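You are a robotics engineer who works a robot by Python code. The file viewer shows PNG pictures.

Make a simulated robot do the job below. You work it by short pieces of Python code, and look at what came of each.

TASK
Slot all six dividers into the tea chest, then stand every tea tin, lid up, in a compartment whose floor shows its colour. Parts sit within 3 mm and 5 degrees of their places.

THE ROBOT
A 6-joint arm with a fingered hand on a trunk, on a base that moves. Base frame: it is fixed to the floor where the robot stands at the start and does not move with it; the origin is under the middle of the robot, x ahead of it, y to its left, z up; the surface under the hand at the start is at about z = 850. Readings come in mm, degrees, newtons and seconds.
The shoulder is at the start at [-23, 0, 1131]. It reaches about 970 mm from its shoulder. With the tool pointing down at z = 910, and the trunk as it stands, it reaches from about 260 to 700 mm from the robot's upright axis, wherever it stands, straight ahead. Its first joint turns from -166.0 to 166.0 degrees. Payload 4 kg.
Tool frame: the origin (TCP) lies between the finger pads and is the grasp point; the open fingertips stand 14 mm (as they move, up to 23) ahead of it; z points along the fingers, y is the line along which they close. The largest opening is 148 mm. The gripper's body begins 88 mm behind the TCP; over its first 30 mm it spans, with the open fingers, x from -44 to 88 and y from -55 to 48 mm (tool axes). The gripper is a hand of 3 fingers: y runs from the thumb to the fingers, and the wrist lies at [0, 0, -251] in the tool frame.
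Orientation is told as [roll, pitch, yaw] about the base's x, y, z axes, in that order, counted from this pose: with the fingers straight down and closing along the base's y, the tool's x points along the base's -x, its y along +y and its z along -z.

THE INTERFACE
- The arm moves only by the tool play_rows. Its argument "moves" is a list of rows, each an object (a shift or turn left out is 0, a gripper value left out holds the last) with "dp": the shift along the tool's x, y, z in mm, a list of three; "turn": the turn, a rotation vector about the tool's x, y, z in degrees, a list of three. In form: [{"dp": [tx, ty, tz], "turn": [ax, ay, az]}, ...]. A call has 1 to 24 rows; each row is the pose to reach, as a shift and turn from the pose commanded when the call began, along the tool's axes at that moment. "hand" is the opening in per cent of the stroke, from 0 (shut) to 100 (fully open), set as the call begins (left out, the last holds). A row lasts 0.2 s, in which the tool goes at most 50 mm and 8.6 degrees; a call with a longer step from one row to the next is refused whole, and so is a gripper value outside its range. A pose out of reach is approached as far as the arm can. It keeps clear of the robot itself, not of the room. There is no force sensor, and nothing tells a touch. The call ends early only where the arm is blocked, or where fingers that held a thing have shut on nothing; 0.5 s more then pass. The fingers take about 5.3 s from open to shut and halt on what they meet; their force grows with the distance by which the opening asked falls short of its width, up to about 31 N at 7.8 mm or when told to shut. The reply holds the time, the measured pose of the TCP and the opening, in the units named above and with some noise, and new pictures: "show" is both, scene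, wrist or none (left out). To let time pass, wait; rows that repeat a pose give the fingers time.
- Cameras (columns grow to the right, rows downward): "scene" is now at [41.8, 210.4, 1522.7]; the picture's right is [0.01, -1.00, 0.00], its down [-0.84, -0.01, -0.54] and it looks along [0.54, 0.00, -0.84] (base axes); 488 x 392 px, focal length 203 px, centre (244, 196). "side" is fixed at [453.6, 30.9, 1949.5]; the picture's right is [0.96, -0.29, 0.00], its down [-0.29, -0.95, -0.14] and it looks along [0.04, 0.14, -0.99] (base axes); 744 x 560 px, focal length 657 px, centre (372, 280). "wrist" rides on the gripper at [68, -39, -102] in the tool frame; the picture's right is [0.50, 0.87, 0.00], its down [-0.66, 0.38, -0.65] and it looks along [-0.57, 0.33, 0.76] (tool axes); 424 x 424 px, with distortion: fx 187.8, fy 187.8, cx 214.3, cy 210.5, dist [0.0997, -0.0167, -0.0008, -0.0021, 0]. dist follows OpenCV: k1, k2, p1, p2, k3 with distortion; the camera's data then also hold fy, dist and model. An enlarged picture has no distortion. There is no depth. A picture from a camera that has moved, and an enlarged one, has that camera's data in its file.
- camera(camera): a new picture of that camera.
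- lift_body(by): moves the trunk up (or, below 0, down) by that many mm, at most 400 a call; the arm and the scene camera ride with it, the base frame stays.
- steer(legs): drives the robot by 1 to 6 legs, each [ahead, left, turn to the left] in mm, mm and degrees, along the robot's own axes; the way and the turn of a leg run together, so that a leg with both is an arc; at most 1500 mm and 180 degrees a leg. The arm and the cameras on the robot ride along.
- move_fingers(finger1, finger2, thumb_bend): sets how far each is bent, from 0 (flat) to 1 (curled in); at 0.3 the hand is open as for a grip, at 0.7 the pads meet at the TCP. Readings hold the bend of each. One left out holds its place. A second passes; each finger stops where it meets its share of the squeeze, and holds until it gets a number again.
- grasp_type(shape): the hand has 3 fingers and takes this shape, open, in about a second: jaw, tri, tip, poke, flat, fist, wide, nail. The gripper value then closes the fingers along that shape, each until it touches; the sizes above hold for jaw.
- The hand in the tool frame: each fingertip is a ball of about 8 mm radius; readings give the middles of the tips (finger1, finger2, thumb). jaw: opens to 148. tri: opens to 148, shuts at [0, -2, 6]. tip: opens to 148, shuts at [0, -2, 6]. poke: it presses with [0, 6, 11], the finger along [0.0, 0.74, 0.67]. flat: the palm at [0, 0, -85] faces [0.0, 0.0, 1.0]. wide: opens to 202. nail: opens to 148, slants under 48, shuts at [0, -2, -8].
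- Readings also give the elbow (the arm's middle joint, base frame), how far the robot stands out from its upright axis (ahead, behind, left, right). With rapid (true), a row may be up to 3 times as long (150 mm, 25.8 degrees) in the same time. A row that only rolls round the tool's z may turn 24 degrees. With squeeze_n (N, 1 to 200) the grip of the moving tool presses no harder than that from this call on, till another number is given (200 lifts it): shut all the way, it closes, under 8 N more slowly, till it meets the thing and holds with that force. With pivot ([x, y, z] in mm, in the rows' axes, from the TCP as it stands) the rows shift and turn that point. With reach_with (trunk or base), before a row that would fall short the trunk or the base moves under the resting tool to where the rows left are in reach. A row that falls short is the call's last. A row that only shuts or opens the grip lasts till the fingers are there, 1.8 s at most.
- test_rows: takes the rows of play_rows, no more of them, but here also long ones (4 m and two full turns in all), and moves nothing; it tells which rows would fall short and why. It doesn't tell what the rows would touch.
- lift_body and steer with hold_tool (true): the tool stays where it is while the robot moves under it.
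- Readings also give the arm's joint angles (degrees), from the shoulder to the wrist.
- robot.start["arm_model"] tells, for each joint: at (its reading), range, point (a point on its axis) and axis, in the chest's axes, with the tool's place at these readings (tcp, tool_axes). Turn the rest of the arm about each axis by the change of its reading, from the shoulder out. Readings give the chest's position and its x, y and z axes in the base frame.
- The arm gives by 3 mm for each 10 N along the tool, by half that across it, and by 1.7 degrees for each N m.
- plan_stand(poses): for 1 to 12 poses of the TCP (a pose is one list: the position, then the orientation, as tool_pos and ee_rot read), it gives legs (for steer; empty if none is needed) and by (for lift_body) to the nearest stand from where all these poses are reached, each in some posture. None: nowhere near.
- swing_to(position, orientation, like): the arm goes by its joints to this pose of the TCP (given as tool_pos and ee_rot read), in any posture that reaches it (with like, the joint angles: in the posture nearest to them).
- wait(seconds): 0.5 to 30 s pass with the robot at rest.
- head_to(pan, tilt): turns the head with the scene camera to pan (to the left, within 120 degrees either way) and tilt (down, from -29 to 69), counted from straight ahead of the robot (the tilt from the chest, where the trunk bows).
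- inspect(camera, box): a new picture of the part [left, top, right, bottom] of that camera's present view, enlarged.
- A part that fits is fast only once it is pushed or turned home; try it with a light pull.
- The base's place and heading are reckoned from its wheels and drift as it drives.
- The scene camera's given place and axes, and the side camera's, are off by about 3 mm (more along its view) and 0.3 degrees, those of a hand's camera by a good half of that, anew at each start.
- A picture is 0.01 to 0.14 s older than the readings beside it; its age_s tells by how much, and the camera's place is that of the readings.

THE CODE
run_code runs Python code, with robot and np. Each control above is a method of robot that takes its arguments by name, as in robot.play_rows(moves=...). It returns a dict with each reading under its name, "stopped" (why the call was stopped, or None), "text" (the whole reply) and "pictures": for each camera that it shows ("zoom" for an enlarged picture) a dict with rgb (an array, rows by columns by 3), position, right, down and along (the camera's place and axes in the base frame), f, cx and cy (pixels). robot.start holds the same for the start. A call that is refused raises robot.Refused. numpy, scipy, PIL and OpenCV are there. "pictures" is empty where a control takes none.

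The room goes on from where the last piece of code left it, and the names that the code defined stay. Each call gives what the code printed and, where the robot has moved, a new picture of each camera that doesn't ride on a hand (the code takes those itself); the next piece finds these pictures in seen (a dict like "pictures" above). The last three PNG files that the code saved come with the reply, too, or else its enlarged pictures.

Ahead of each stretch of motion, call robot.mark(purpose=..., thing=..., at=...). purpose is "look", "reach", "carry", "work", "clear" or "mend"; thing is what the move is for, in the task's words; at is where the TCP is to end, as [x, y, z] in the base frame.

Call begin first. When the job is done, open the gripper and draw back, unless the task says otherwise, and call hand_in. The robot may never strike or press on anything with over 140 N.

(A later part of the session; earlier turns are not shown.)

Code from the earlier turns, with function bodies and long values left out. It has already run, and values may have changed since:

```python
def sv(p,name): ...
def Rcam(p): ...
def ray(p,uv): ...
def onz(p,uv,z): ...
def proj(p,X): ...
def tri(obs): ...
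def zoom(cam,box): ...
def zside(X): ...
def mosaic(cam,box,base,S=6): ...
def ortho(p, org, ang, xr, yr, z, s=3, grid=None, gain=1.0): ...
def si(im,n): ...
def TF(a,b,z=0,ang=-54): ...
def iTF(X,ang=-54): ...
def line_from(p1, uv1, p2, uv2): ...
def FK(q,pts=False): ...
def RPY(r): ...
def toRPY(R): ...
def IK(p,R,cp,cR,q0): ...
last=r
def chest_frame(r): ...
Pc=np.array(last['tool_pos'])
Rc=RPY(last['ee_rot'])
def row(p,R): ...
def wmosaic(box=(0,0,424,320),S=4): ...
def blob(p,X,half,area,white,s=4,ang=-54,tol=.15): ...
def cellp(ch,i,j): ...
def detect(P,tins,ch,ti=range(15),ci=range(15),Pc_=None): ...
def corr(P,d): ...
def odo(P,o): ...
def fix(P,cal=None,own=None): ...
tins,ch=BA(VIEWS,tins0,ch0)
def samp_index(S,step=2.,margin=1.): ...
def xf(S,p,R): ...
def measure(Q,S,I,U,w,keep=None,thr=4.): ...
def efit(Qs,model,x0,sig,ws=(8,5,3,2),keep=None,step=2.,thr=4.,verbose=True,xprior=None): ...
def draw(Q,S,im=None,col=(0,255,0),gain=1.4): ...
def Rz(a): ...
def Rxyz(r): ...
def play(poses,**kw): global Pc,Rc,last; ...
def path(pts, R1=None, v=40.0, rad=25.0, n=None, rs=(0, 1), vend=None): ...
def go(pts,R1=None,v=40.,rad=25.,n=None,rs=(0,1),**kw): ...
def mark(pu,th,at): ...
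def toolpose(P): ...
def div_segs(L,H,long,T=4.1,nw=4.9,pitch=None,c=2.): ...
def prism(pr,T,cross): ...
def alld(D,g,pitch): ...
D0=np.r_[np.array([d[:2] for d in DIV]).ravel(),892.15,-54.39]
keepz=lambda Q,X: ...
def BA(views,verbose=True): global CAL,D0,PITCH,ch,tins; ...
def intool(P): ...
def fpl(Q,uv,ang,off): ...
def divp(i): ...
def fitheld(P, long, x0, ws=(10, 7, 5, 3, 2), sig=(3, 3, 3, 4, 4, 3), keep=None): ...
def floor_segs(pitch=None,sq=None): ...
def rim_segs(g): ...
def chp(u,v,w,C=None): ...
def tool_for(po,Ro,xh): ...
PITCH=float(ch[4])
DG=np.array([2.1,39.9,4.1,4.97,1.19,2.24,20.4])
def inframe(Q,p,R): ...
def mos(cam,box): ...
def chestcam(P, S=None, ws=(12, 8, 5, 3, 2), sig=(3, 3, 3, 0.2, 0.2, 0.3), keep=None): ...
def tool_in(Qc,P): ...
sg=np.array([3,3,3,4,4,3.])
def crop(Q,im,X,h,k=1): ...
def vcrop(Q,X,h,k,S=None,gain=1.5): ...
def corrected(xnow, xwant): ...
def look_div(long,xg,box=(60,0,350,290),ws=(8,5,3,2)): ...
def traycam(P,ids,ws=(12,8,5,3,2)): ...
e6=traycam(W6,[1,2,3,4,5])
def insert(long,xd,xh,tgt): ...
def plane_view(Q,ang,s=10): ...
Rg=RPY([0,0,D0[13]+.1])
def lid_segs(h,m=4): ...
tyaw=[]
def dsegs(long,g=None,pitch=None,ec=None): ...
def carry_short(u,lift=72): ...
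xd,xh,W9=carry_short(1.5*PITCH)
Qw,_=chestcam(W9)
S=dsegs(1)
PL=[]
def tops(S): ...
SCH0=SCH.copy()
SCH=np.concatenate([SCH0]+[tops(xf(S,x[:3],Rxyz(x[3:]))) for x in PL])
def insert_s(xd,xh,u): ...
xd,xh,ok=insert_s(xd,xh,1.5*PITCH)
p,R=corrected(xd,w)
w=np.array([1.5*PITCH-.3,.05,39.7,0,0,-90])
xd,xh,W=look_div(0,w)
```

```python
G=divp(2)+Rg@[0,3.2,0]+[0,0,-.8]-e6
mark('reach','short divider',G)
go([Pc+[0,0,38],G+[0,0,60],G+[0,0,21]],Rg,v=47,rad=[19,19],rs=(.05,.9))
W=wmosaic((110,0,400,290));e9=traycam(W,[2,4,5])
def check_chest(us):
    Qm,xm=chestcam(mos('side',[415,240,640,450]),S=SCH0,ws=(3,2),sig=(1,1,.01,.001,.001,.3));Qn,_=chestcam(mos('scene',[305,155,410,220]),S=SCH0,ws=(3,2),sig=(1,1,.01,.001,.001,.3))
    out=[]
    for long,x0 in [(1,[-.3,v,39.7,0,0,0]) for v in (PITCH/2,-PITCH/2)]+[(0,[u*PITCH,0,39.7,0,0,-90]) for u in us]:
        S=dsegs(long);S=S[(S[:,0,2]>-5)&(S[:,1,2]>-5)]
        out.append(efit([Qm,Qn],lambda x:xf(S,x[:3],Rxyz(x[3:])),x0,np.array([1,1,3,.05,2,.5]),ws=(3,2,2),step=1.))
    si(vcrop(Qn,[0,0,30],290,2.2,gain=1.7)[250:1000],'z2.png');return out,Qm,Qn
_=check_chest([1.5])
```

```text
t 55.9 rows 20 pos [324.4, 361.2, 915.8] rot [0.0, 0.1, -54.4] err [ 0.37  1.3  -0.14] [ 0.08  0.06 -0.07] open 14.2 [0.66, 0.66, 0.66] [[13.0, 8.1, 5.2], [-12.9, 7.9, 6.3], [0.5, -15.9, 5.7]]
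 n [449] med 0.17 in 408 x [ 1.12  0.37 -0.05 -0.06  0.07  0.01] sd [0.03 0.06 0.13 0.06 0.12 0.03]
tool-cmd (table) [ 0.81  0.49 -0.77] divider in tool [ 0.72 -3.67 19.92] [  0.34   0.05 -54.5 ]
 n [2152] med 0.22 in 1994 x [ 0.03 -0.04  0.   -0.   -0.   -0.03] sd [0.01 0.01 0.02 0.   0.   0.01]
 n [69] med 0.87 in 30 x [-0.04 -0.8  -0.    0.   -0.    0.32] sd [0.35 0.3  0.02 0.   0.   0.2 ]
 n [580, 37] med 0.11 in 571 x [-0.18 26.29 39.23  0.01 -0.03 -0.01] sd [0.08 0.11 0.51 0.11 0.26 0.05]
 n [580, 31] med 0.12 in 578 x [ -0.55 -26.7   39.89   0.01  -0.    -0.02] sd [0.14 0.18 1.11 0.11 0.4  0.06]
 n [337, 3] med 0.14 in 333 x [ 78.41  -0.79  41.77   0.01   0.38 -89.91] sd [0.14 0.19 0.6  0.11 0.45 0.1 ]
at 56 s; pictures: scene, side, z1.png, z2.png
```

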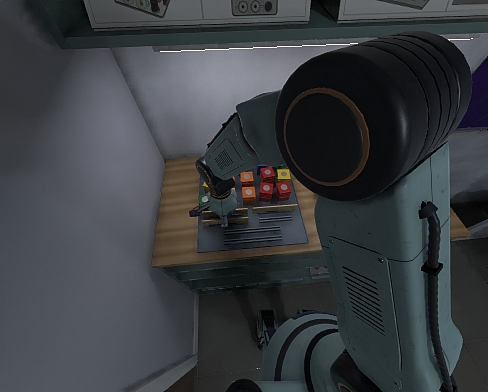

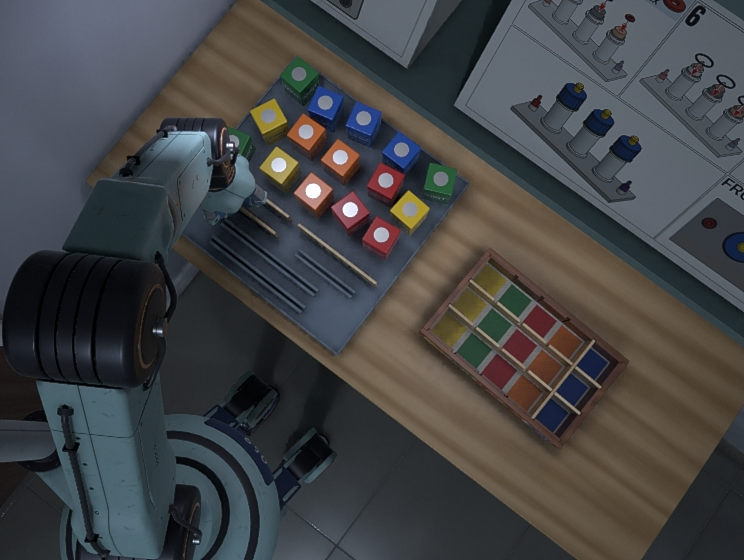

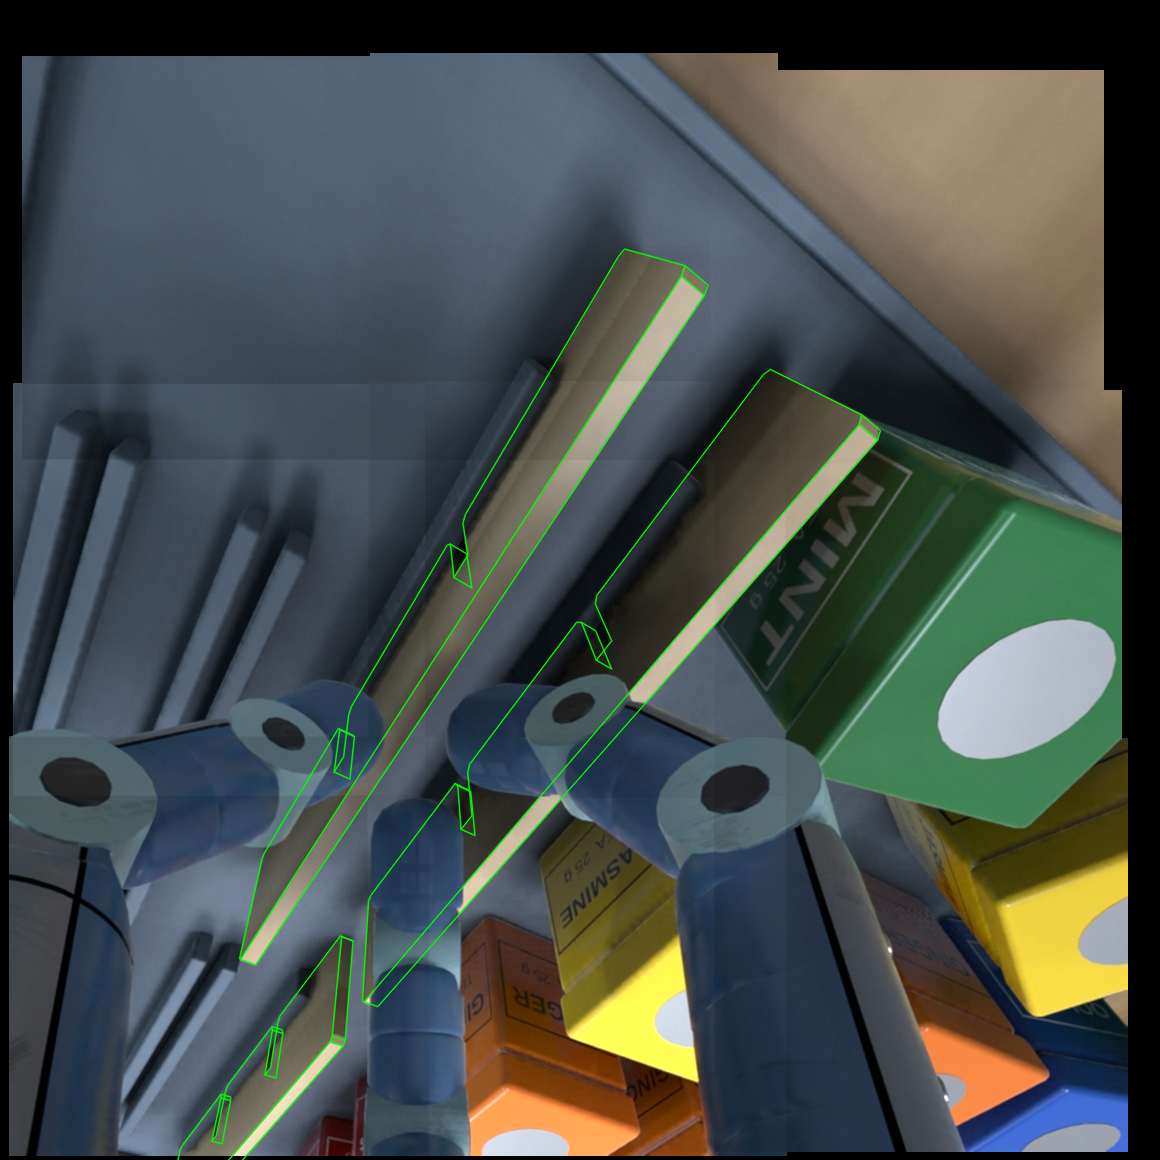

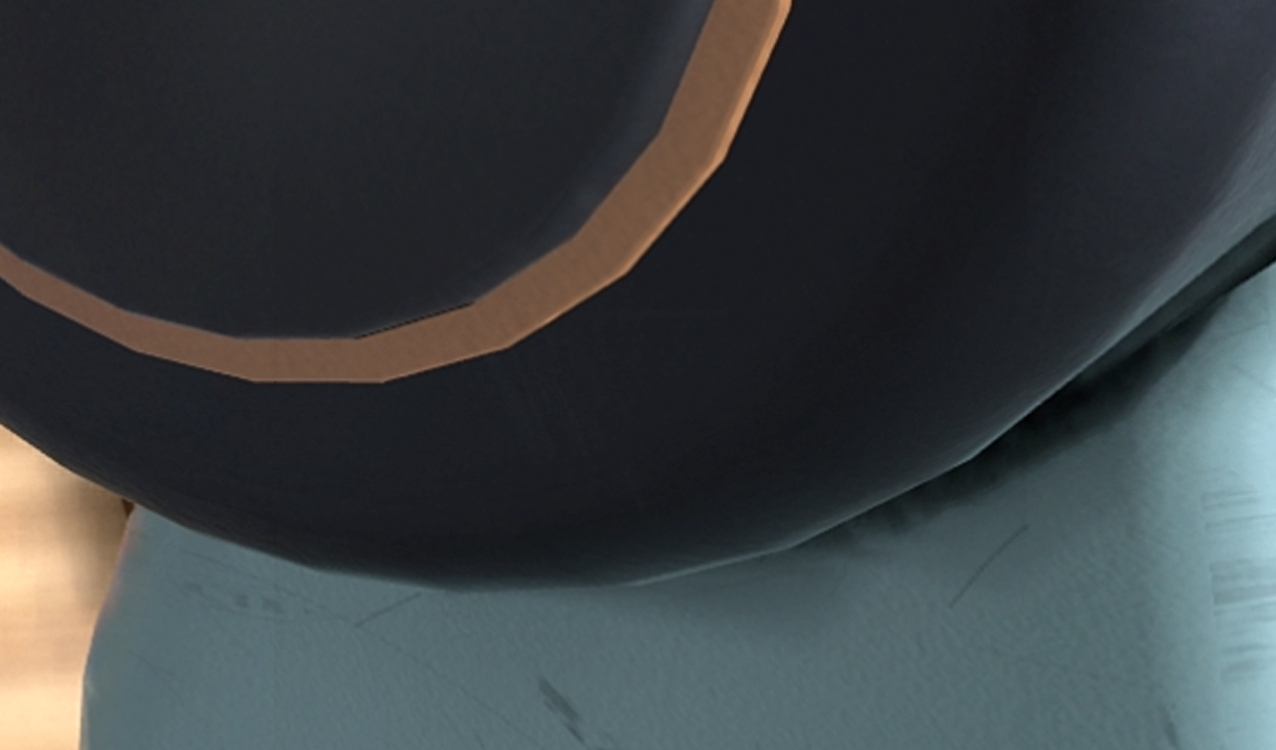

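```python
G=divp(2)+Rg@[0,3.2,0]+[0,0,-.5]-e9
go([G],Rg,v=10)
play([(Pc,Rc)],hand=0,squeeze_n=14)
xh_s=np.array([0.2,-3.9,-1.8,-3.4,.3,.15])
def carry_short(u,lift=72,xs=None):
    p1,R1=tool_for(chp(u+.4,1.0,86),Rz(ch[3]-90+.15),xh_s if xs is None else xs)
    mark('carry','short divider',p1-[0,0,42]);z=Pc[2]+lift
    go([Pc+[0,0,lift],np.r_[p1[:2],z],p1],R1,v=45,rad=[12,18],rs=(.17,.95))
    return look_div(0,np.array([u,0,86,0,0,-90.]),ws=(14,10,7,5,3,2),box=(60,0,424,290))
xd,xh,W10=carry_short(.5*PITCH)
_=check_chest([1.5])
```

```text
t 56.8 rows 3 pos [324.9, 361.9, 895.5] rot [0.1, 0.1, -54.5] err [1.58 1.6  0.  ] [ 0.14 -0.02 -0.17] open 14.2 [0.66, 0.66, 0.66] [[13.0, 8.1, 5.2], [-12.9, 7.9, 6.3], [0.5, -15.9, 5.7]]
t 58.1 rows 1 pos [325.4, 361.4, 895.6] rot [0.1, 0.1, -54.5] err [2.08 1.1  0.1 ] [ 0.14 -0.02 -0.17] open 2.6 [0.71, 0.7, 0.69] [[5.0, 4.2, 4.4], [-5.6, 4.0, 4.7], [-0.6, -10.9, 5.6]]
t 62.5 rows 20 pos [714.4, -23.5, 941.0] rot [-3.3, -0.4, -146.4] err [-0.18 -1.08 -0.83] [-0.14  0.04  0.33] open 2.6 [0.71, 0.7, 0.69] [[5.0, 4.2, 4.4], [-5.6, 4.0, 4.7], [-0.6, -10.9, 5.6]]
 n [1508] med 0.30 in 1143 x [ 1.71  0.69  1.   -0.07  0.1  -0.01] sd [0.02 0.02 0.03 0.02 0.02 0.01]
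 n [540] med 0.11 in 512 x [ 26.33  -0.48  84.97  -0.79  -1.3  -90.62] sd [0.04 0.05 0.11 0.04 0.09 0.02]
tool-cmd (chest) [-0.2  -1.78 -0.73] held [ 0.52 -4.2  -1.5  -2.46 -0.84  1.17] 
bottom ends [26.64 78.98 43.16] [ 24.89 -81.74  46.81]
 n [1490] med 0.25 in 1228 x [ 0.03 -0.05 -0.   -0.   -0.   -0.03] sd [0.01 0.02 0.02 0.   0.   0.01]
 n [1677] med 0.21 in 1319 x [ 0.13 -0.03  0.    0.    0.   -0.03] sd [0.04 0.04 0.02 0.   0.   0.02]
 n [340, 440] med 0.13 in 667 x [-0.31 26.09 40.21  0.01 -0.11 -0.02] sd [0.06 0.05 0.12 0.11 0.09 0.04]
 n [360, 485] med 0.11 in 803 x [ -0.57 -26.69  39.92   0.01  -0.05  -0.02] sd [0.05 0.03 0.09 0.11 0.06 0.02]
 n [61, 233] med 0.18 in 232 x [ 79.03  -0.74  39.66   0.01  -0.25 -90.3 ] sd [0.11 0.43 0.17 0.1  0.22 0.15]
at 62 s; pictures: scene, side, z1.png, z2.png
```

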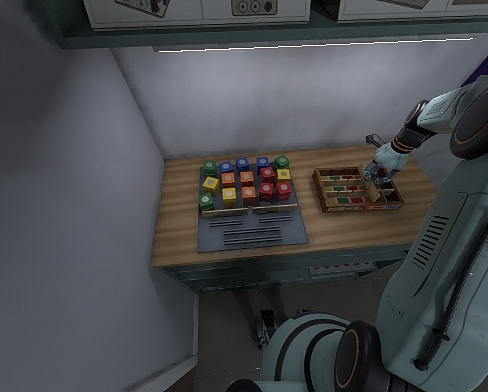

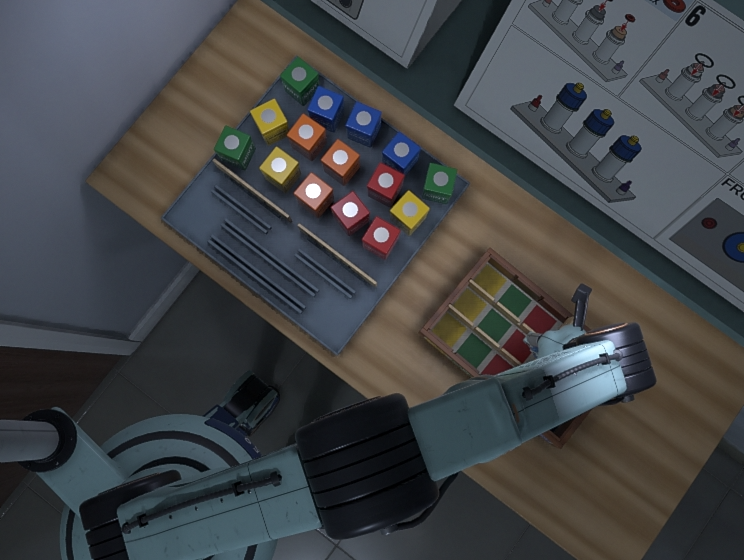

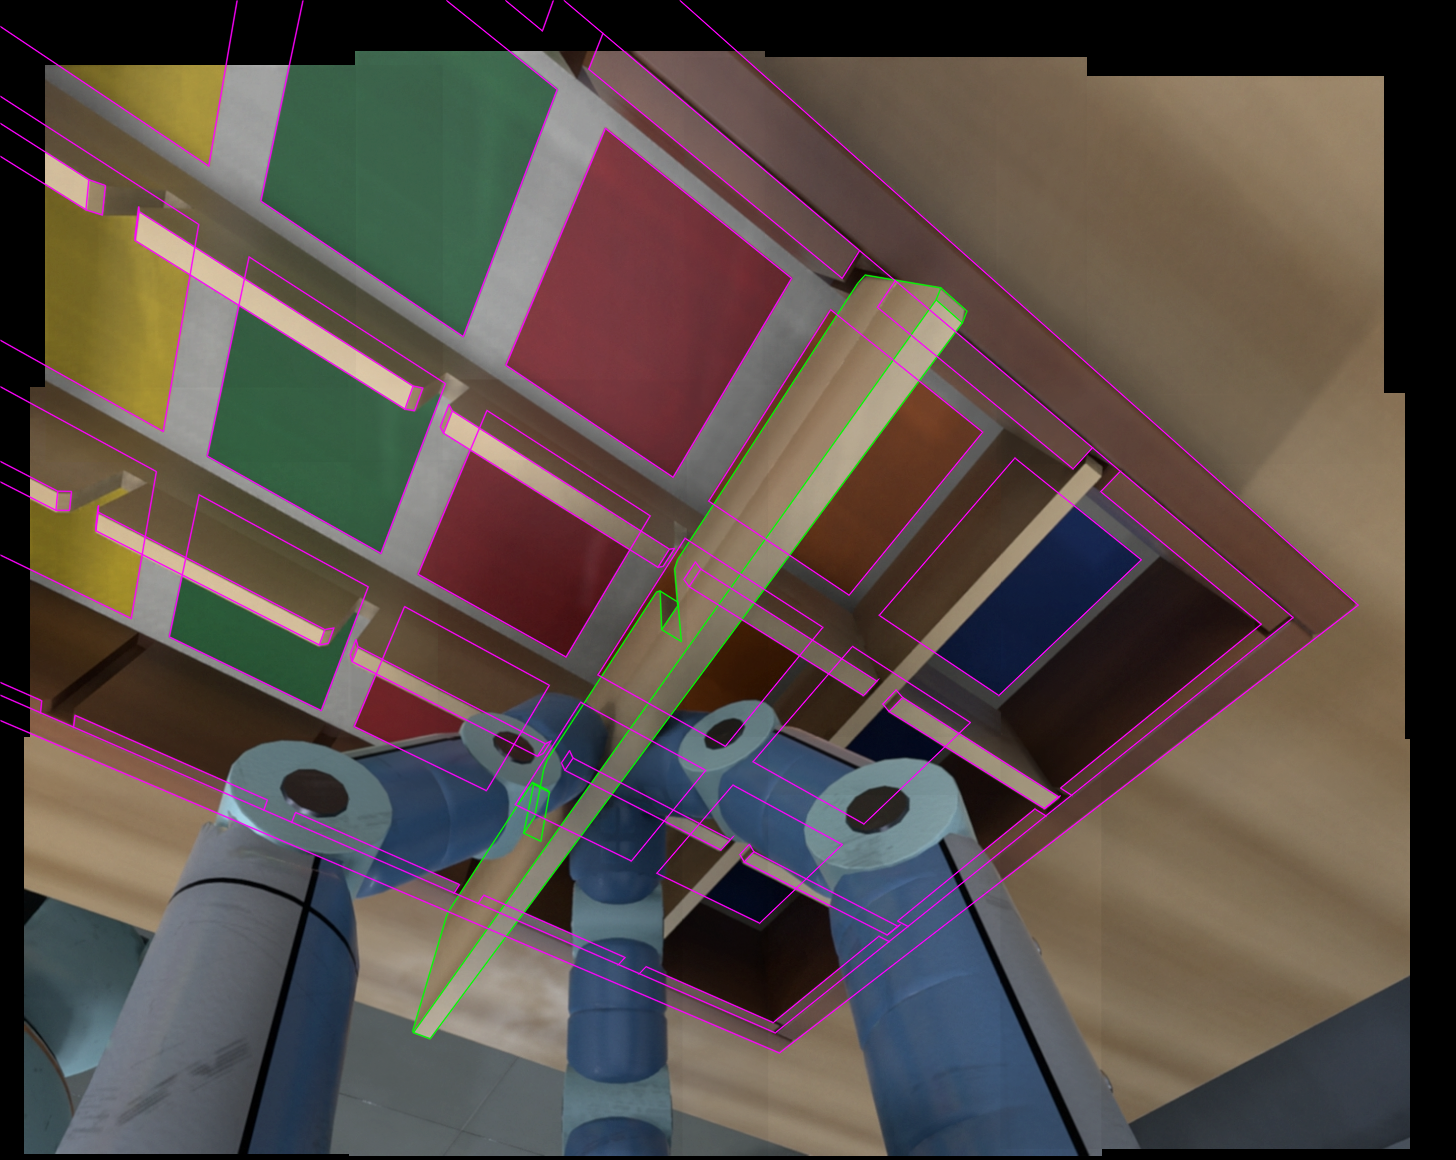

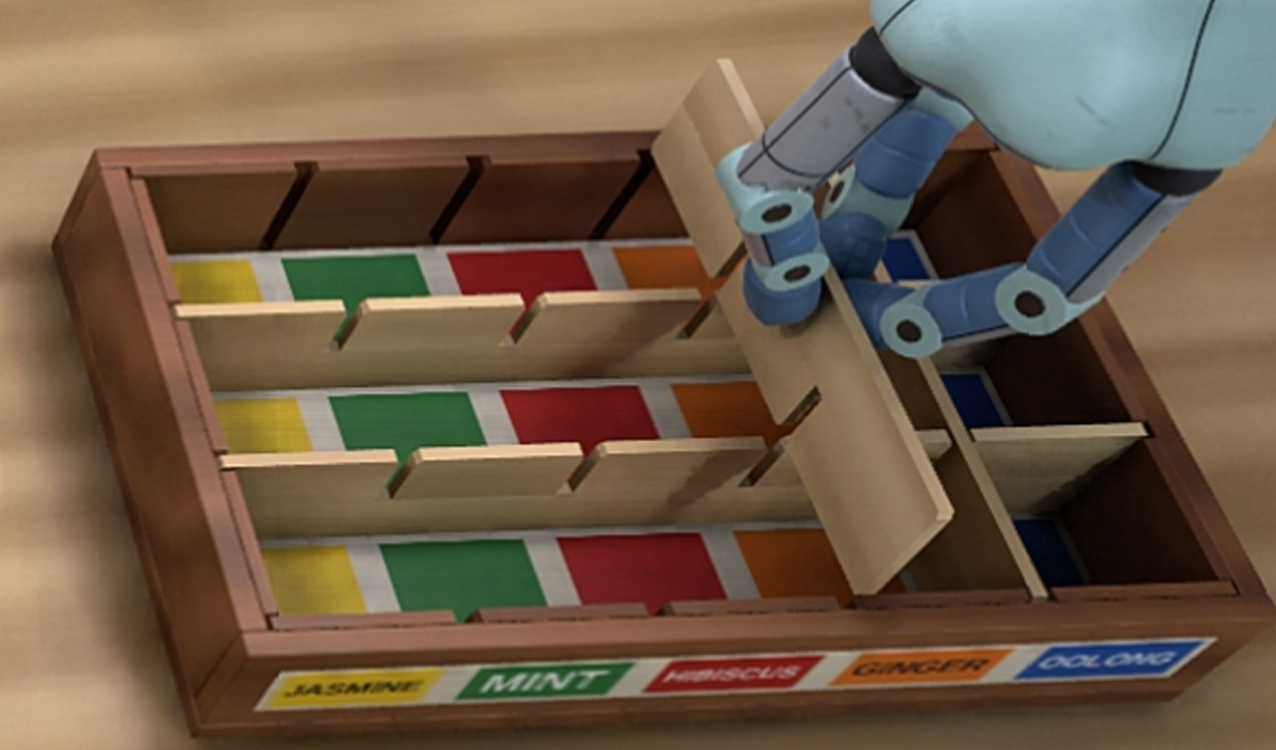

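```python
def insert_s(xd,xh,u):
    w=np.array([u-.2,0.0,0,0,0,-90.]);ps=[]
    for z in (min(xd[2]-.7,84.5),82.7,81,79,75,70,65,61,58,55.5,54): w[2]=z;ps.append(corrected(xd,w))
    play(ps)
    x2,h2,W=look_div(0,w)
    if abs(x2[2]-54)>1.5 or abs(h2[2]-xh[2])>1.2 or abs(h2[4]-xh[4])>1.5: print('NOT FREE');return x2,h2,False
    w[2]=39.7+2.2-xh[2];w[3:5]=x2[3:5]*.5;p,R=corrected(x2,w);go([p],R,n=3)
    if last['tool_pos'][2]-Pc[2]>3: print('HELD UP');return x2,h2,False
    mark('clear','short divider',Pc+[0,0,20])
    play([(Pc+[0,0,z],Rc) for z in (1,3.5,6,9,14,20)],hand=10)
    w[2]=39.7;w[3:5]=0;x3,h3,W=look_div(0,w)
    return x3,h3,abs(x3[2]-39.7)<1.5
xd,xh,ok=insert_s(xd,xh,.5*PITCH);print(ok)
# finger clearance model
FT={'f':np.array([[7,5,24.5,-10.5,40.2,-38.2],[18.5,6,35.7,-9.4,48.7,-39.3],[20.7,6,37.4,-9.2,50,-39.4],[82,6,77.3,-15.7,66,-46.5]]),
    't':np.array([[9.5,6,22.9,-13.3,44.2,-38.3],[18.8,6,30.7,-13.4,50.6,-39.6],[82,6,77.7,-15.8,65.7,-46.5]])}
def finger_pts(rs):
    # spheres (x,y,z,radius) in the tool frame; rs = tip radii of finger1, finger2, thumb
    out=[]
    for r,ang,k in zip(rs,(30,150,-90),'fft'):
        T=FT[k];j=np.array([np.interp(r,T[:,0],T[:,c]) for c in range(6)]).reshape(3,2);j=np.vstack([j,[40,-90]])
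        e=np.array([np.cos(np.radians(ang)),np.sin(np.radians(ang)),0]);n=np.array([-e[1],e[0],0]);J=[a*e+[0,0,b] for a,b in j]
        for m,rad in enumerate((8.5,8.7,10)):
            for t in np.linspace(0,1,8): out.append(np.r_[J[m]*(1-t)+J[m+1]*t,rad])
        for m in (1,2):
            for a in np.radians(np.arange(0,360,30)):
                for s in (-9.3,9.3): out.append(np.r_[J[m]+8*(np.cos(a)*e+[0,0,np.sin(a)])+s*n,0])
    return np.array(out)
def boxd(X,c,yaw,h):
    q=np.abs((X[:,:3]-c)@Rz(yaw))-h;return np.linalg.norm(np.maximum(q,0),axis=1)+np.minimum(q.max(1),0)-X[:,3]
def clear_tins(p,R,rs,ids):
    F=finger_pts(rs);F[:,:3]=F[:,:3]@R.T+p
    return np.array([boxd(F,tins[k]-[0,0,31],tyaw[k],[23,23,31]).min() for k in ids])
for i in (5,4):
    for off in (0,53):
        for tilt in (0,4,8,12,16):
            R=RPY([-tilt,0,D0[13]]) if (RPY([-5,0,D0[13]])[:,2]@TF(0,1))>0 else RPY([tilt,0,D0[13]])
            c=divp(i)+TF(off,0,-6,D0[13]);p=c-R@[0,-3.2,5.5]
            print(i,off,tilt,toRPY(R)[0].round(),clear_tins(p,R,[15.2]*3,[10,11,12,13,14]),clear_tins(p,R,[7,7,9.5],[10,11,12,13,14]).min().round(1))
```

```text
t 64.9 rows 11 pos [715.0, -22.2, 917.3] rot [-2.5, 1.4, -146.2] err [ 0.01 -0.14  6.35] [ 0.15 -0.39 -0.11] open 3.1 [0.71, 0.71, 0.68] [[3.7, 4.1, 5.0], [-5.6, 4.0, 4.7], [0.0, -9.6, 6.0]]
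 n [1199] med 0.34 in 865 x [ 0.91  2.04  1.51 -0.01 -0.01  0.17] sd [0.02 0.02 0.03 0.02 0.02 0.01]
 n [182] med 0.83 in 74 x [ 26.05  -0.92  55.94  -0.77   1.92 -89.47] sd [0.12 0.1  0.4  0.18 0.35 0.08]
tool-cmd (chest) [-0.46 -2.74  5.95] held [ 0.44 -3.89  3.28 -1.7   0.62  0.22] 
bottom ends [24.76 80.75 18.66] [ 26.25 -79.92  13.27]
NOT FREE
False
5 0 0 0.0 [166.3   87.76  22.02  12.82   8.67] 11.1
5 0 4 4.0 [166.46  88.45  23.57  13.91   9.8 ] 13.1
5 0 8 8.0 [166.66  89.24  25.32  14.88  10.95] 14.2
5 0 12 12.0 [166.92  90.12  27.26  15.99  12.09] 15.4
5 0 16 16.0 [167.22  91.01  29.13  17.13  13.37] 16.6
5 53 0 0.0 [219.11 139.98  71.07  18.82   7.63] 10.3
5 53 4 4.0 [219.23 140.41  71.89  21.25   8.94] 13.5
5 53 8 8.0 [219.39 140.91  72.77  23.82  10.22] 15.0
5 53 12 12.0 [219.58 141.47  73.69  26.1   11.43] 16.2
5 53 16 16.0 [219.81 142.09  74.71  28.08  12.71] 17.5
4 0 0 0.0 [ -4.07   0.56  21.27  82.18 150.11] 0.8
4 0 4 4.0 [ -4.06   1.7   22.93  83.39 150.66] 1.9
4 0 8 8.0 [ -2.9    2.94  24.8   84.7  151.27] 3.4
4 0 12 12.0 [ -1.09   4.09  26.83  86.12 151.94] 5.2
4 0 16 16.0 [  0.75   5.37  28.68  87.63 152.67] 6.9
4 53 0 0.0 [41.81  0.44  0.49 35.18 98.1 ] 3.8
4 53 4 4.0 [42.31  1.58  1.63 37.59 98.94] 5.7
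4 53 8 8.0 [42.98  2.85  2.9  40.13 99.87] 7.0
4 53 12 12.0 [ 43.81   4.     4.05  42.76 100.89] 8.2
4 53 16 16.0 [ 44.8    5.28   5.33  45.46 101.96] 9.4
at 65 s; pictures: scene, side, z1.png
```

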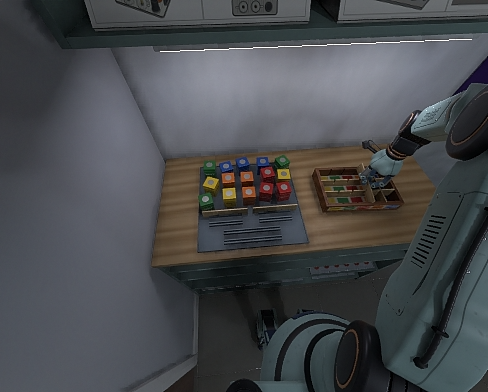

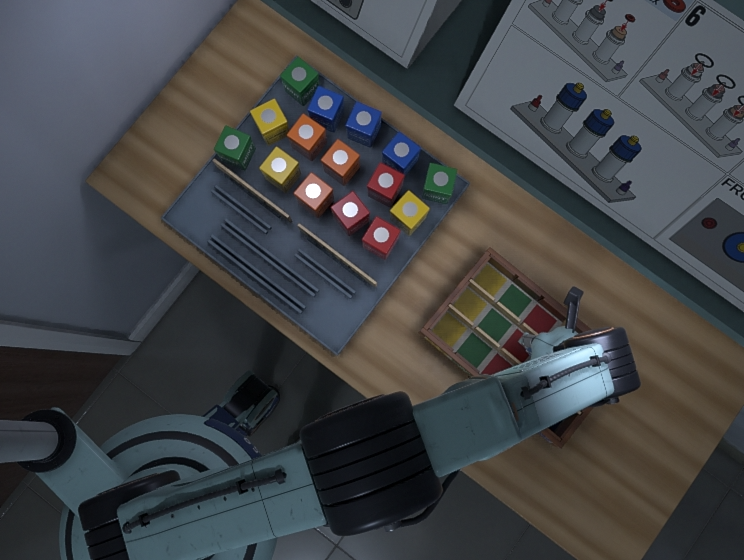

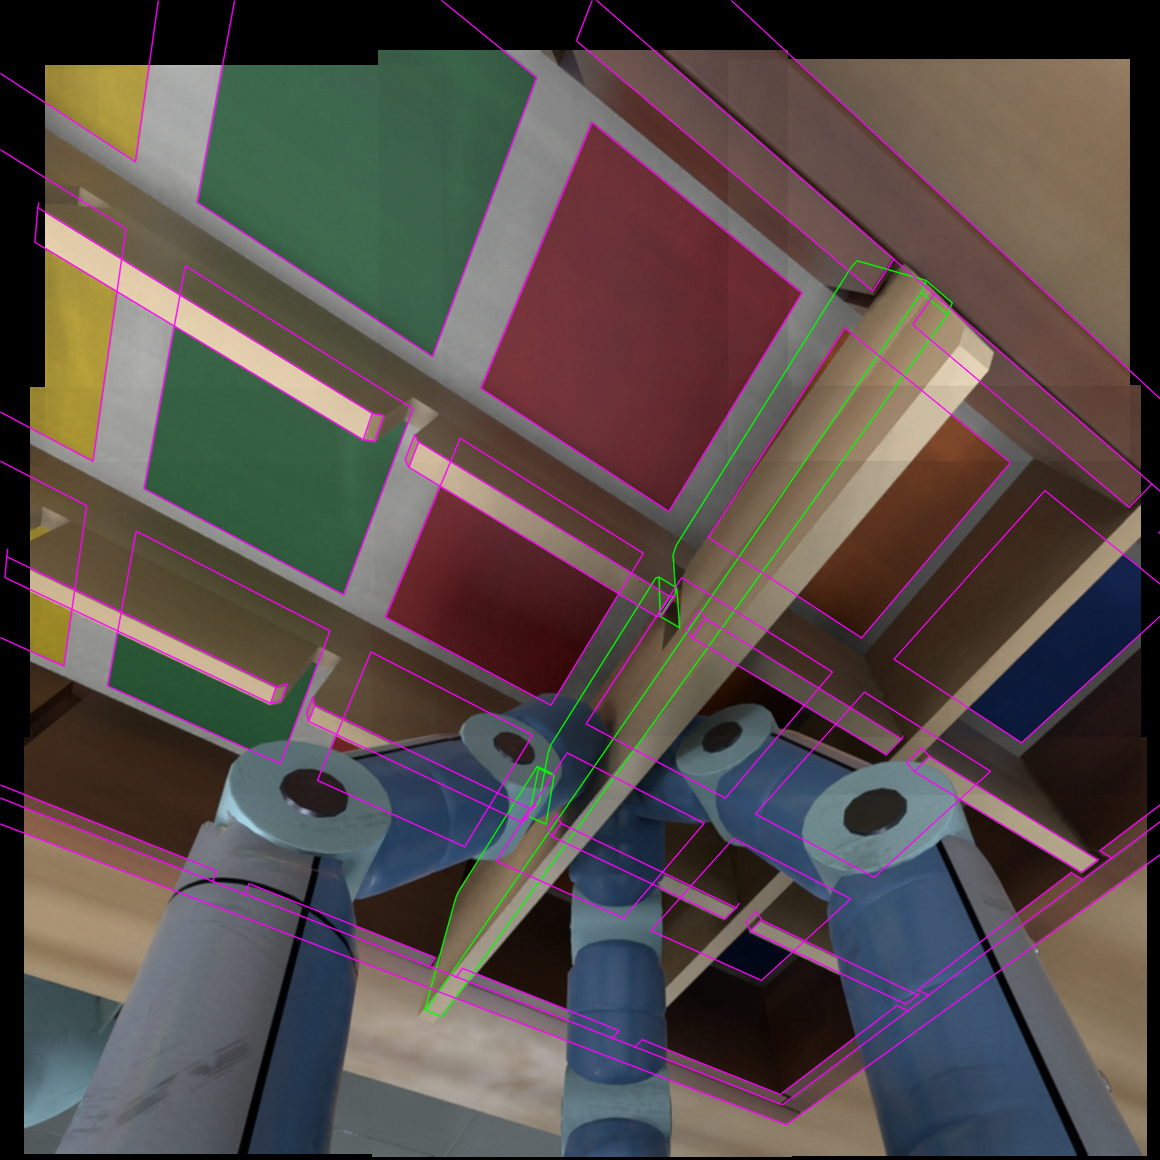

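```python
xd,xh,W11=look_div(0,np.array([26.2,-2,67,0,9,-90.]),ws=(20,14,10,7,5,3,2))
Qm,xm=chestcam(mos('side',[415,240,640,450]),S=SCH0,ws=(3,2),sig=(1,1,.01,.001,.001,.3));Qn,_=chestcam(mos('scene',[305,140,410,215]),S=SCH0,ws=(3,2),sig=(1,1,.01,.001,.001,.3))
S=dsegs(0);mod=lambda x:xf(S,x[:3],Rxyz(x[3:]))
Qw,_=chestcam(W11)
xb=efit([Qm,Qn],mod,xd,sg,ws=(4,3,2,2),step=1.)
xa=efit([Qw,Qm,Qn],mod,xd,sg,ws=(4,3,2,2),step=1.)
si(np.hstack([vcrop(Qn,[26,0,50],150,3,gain=1.7),vcrop(Qn,[26,0,50],150,3,mod(xa),gain=1.7)]),'z2.png')
si(np.hstack([vcrop(Qw,[26,80,50],80,5),vcrop(chestcam(W10)[0],[26,80,55],80,5)]),'z3.png')
```

```text
n [1203] med 0.35 in 861 x [ 0.91  2.04  1.51 -0.01 -0.01  0.17] sd [0.02 0.02 0.03 0.02 0.02 0.01]
 n [536] med 0.19 in 446 x [ 25.77  -3.42  66.59   0.15   8.58 -90.09] sd [0.06 0.05 0.17 0.07 0.13 0.05]
tool-cmd (chest) [-0.47 -2.74  5.95] held [-1.81 -4.65 -7.4  -2.65  7.29  0.56] 
bottom ends [26.02 82.03 39.03] [ 25.76 -76.94  15.05]
 n [1551] med 0.25 in 1248 x [-0.03  0.68 -0.   -0.   -0.    0.06] sd [0.01 0.02 0.02 0.   0.   0.01]
 n [1608] med 0.20 in 1244 x [0.01 0.69 0.11 0.   0.   0.07] sd [0.12 0.13 0.18 0.   0.   0.02]
 n [1203] med 0.35 in 861 x [ 0.91  2.04  1.51 -0.01 -0.01  0.17] sd [0.02 0.02 0.03 0.02 0.02 0.01]
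 n [186, 576] med 0.18 in 532 x [ 26.54  -3.14  65.37  -0.14   8.71 -89.91] sd [0.08 0.1  0.12 0.1  0.13 0.08]
 n [529, 189, 577] med 0.20 in 938 x [ 25.96  -3.3   66.11   0.01   8.28 -90.2 ] sd [0.03 0.04 0.08 0.04 0.08 0.03]
 n [1508] med 0.30 in 1143 x [ 1.71  0.69  1.   -0.07  0.1  -0.01] sd [0.02 0.02 0.03 0.02 0.02 0.01]
at 65 s; pictures: z1.png, z2.png, z3.png
```

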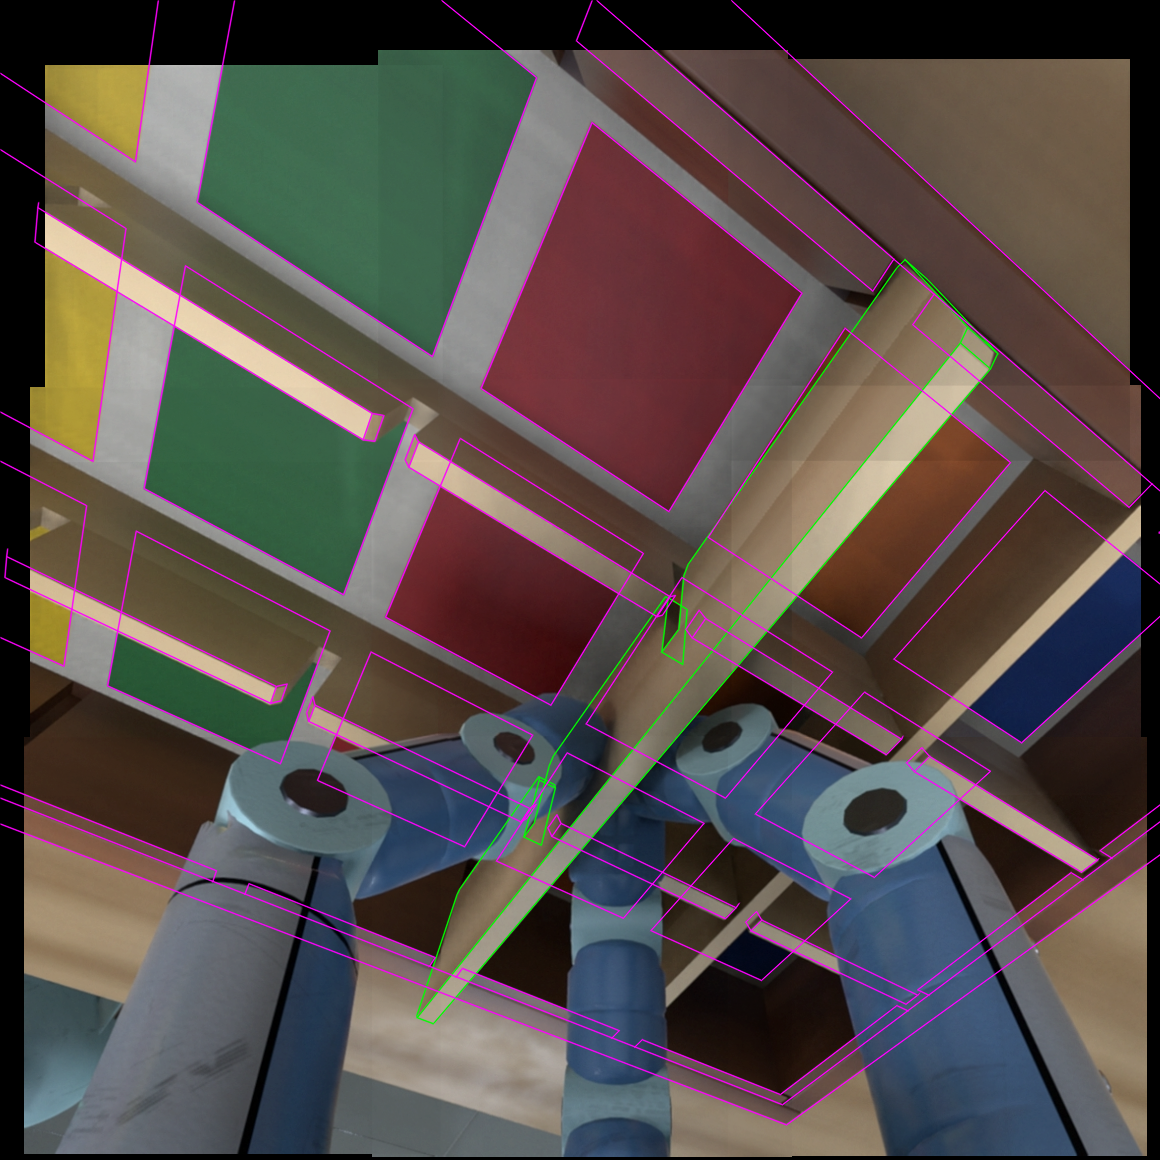

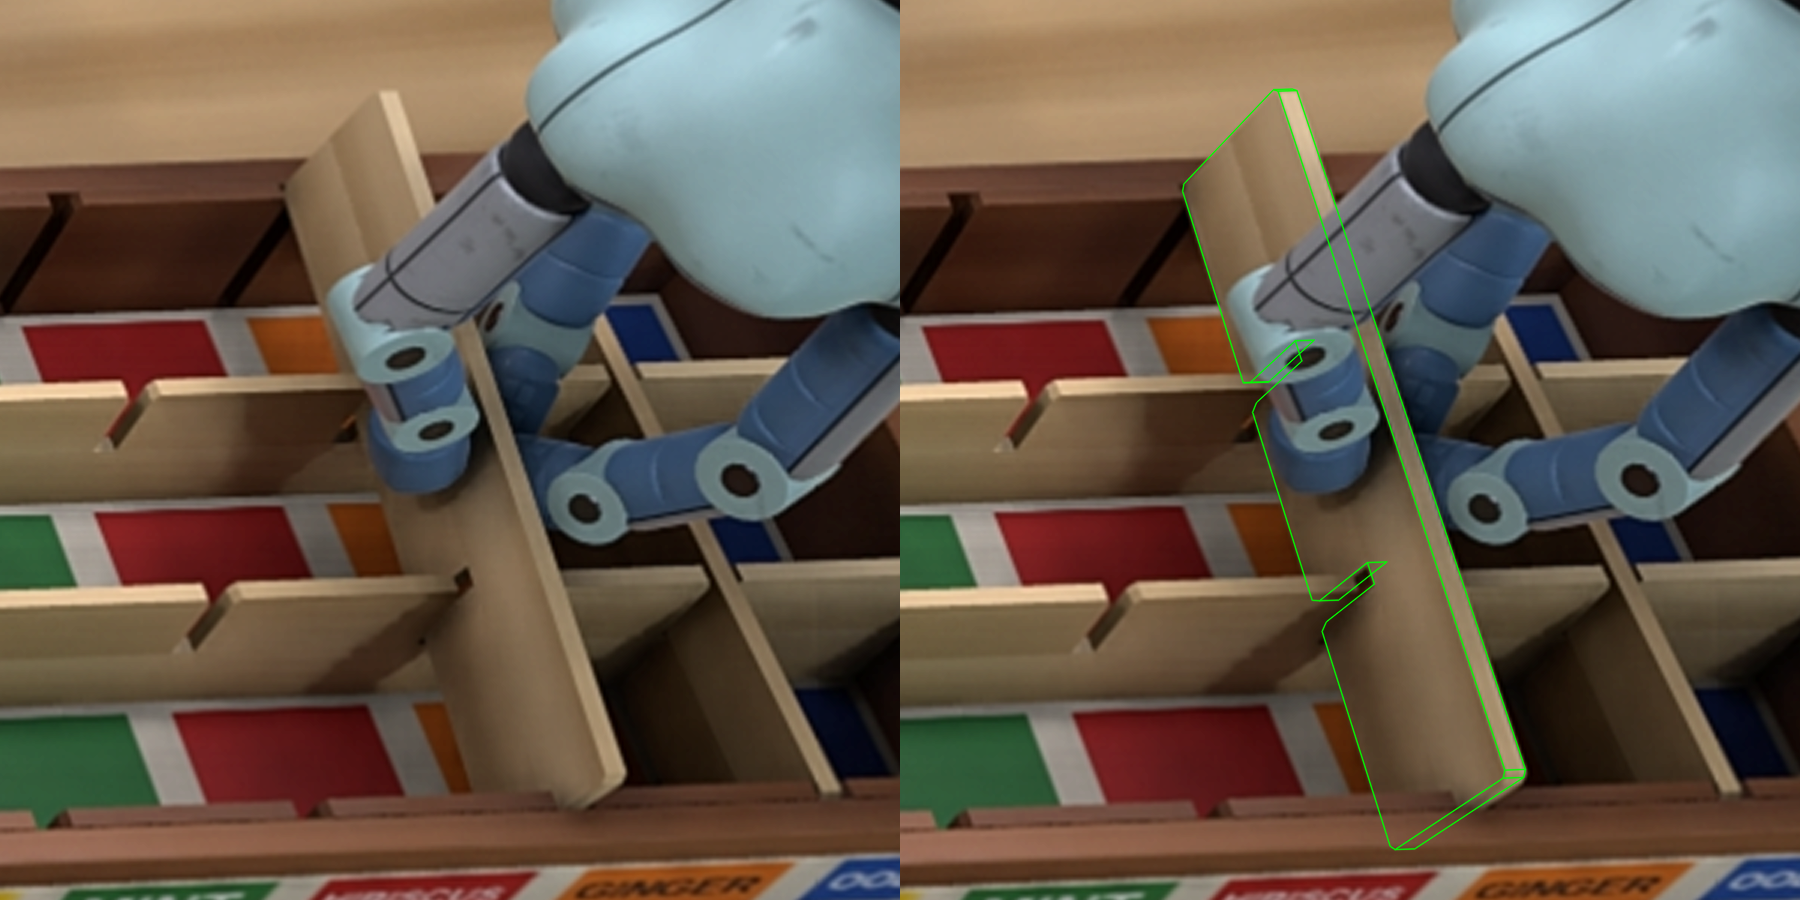

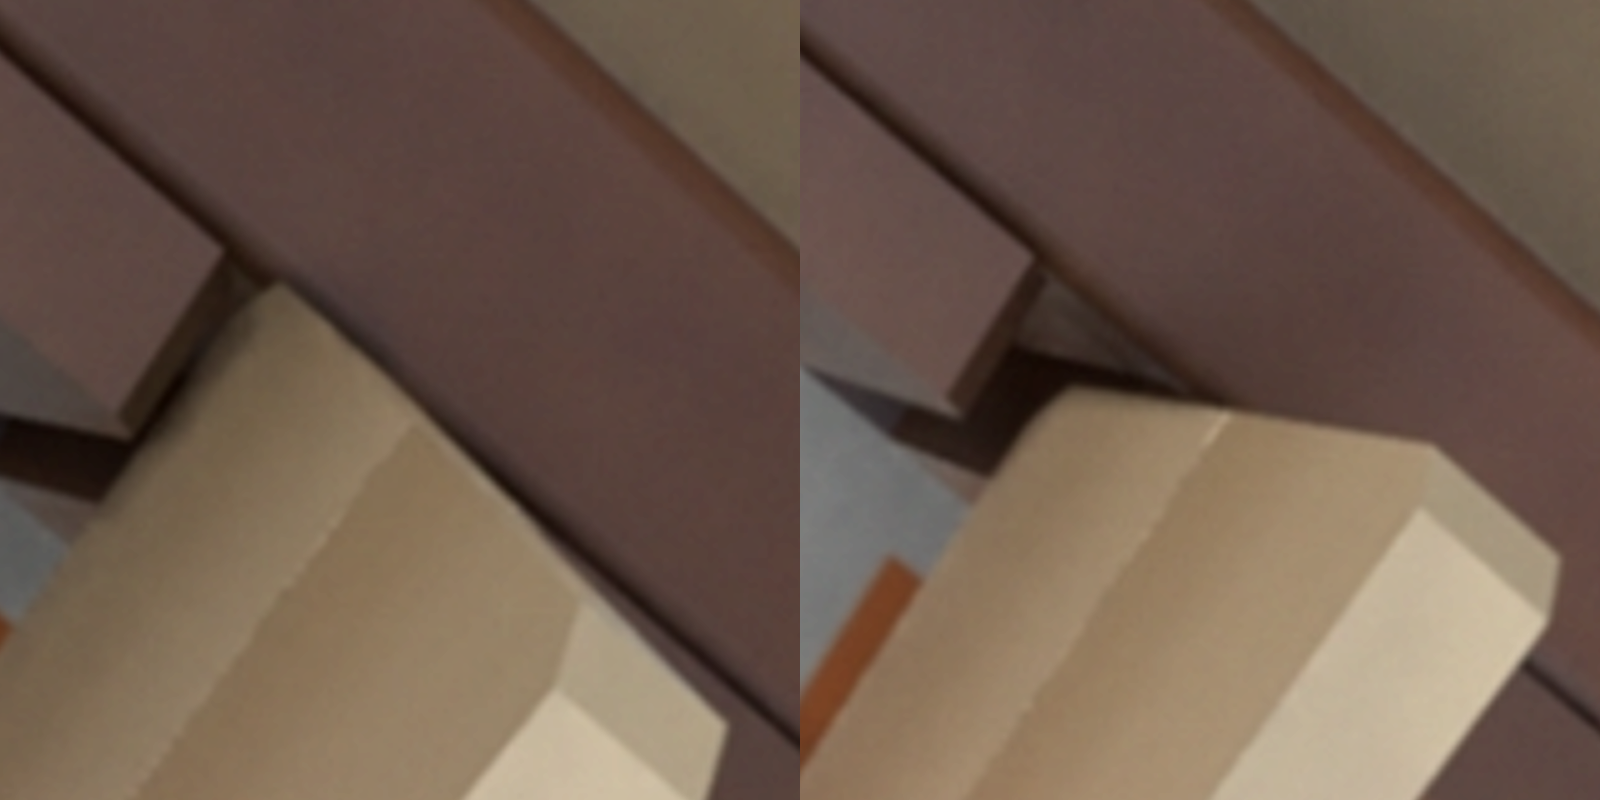

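```python
ch[:3]=chp(0,.69,0);ch[3]+=.06
def cmd_for(x,xh,off):
    C=Rz(ch[3]);p,R=tool_for(chp(*x[:3]),C@Rxyz(x[3:]),xh);return p-C@off,R
off=np.array([-.3,-1.7,-.5]);w=np.array([.5*PITCH-.2,0,83.5,0,0,-90.])
mark('mend','short divider',cmd_for(w,xh,off)[0])
ps=[(Pc+[0,0,4],Rc)]+[cmd_for(xa+(w-xa)*t+[0,0,2*np.sin(np.pi*t),0,0,0],xh,off) for t in (.1,.3,.55,.8,.95,1)]
play(ps)
xd,xh,W12=look_div(0,w,ws=(20,14,10,7,5,3,2))
def multi(W,long,xd,g=None):
    Qm,xm=chestcam(mos('side',[415,240,640,450]),S=SCH0,ws=(3,2),sig=(1,1,.01,.001,.001,.3));Qn,_=chestcam(mos('scene',[305,140,410,215]),S=SCH0,ws=(3,2),sig=(1,1,.01,.001,.001,.3))
    Qw,_=chestcam(W)
    mod=lambda x:xf(dsegs(long,np.r_[x[6],DG[1:]]),x[:3],Rxyz(x[3:6]))
    x=efit([Qw,Qm,Qn],mod,np.r_[xd,DG[0]],np.r_[sg,1],ws=(4,3,2,2),step=.7)
    si(vcrop(Qn,x[:3]-[0,0,25],130,3.5,mod(x),gain=1.7),'z2.png');return x
xa=multi(W12,0,xd)
```

```text
t 66.5 rows 7 pos [718.1, -21.4, 934.1] rot [-2.7, -7.0, -146.5] err [ 1.31 -0.18  0.03] [ 0.11 -0.24 -0.4 ] open 2.8 [0.71, 0.7, 0.68] [[3.7, 4.1, 5.0], [-5.6, 4.0, 4.7], [0.0, -10.9, 6.0]]
 n [1256] med 0.34 in 921 x [ 0.86  0.29  1.74 -0.15  0.01 -0.02] sd [0.02 0.02 0.04 0.02 0.02 0.01]
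 n [543] med 0.12 in 488 x [ 26.3    1.22  82.19   0.55  -0.12 -90.95] sd [0.05 0.03 0.14 0.05 0.1  0.03]
tool-cmd (chest) [-0.21 -0.53 -0.57] held [-1.6  -4.6  -6.19 -2.98  6.88  1.12] 
bottom ends [28.03 81.5  42.02] [ 25.35 -79.25  42.37]
 n [1509] med 0.23 in 1246 x [-0.04  0.01 -0.   -0.   -0.    0.01] sd [0.01 0.02 0.02 0.   0.   0.01]
 n [1675] med 0.21 in 1339 x [0.01 0.04 0.   0.   0.   0.01] sd [0.04 0.04 0.03 0.   0.   0.02]
 n [1256] med 0.34 in 921 x [ 0.86  0.29  1.74 -0.15  0.01 -0.02] sd [0.02 0.02 0.04 0.02 0.02 0.01]
 n [775, 250, 864] med 0.17 in 1542 x [ 26.45   0.88  81.79   0.48  -0.16 -90.97   2.77] sd [0.02 0.04 0.05 0.03 0.05 0.02 0.07]
at 67 s; pictures: scene, side, z1.png, z2.png
```

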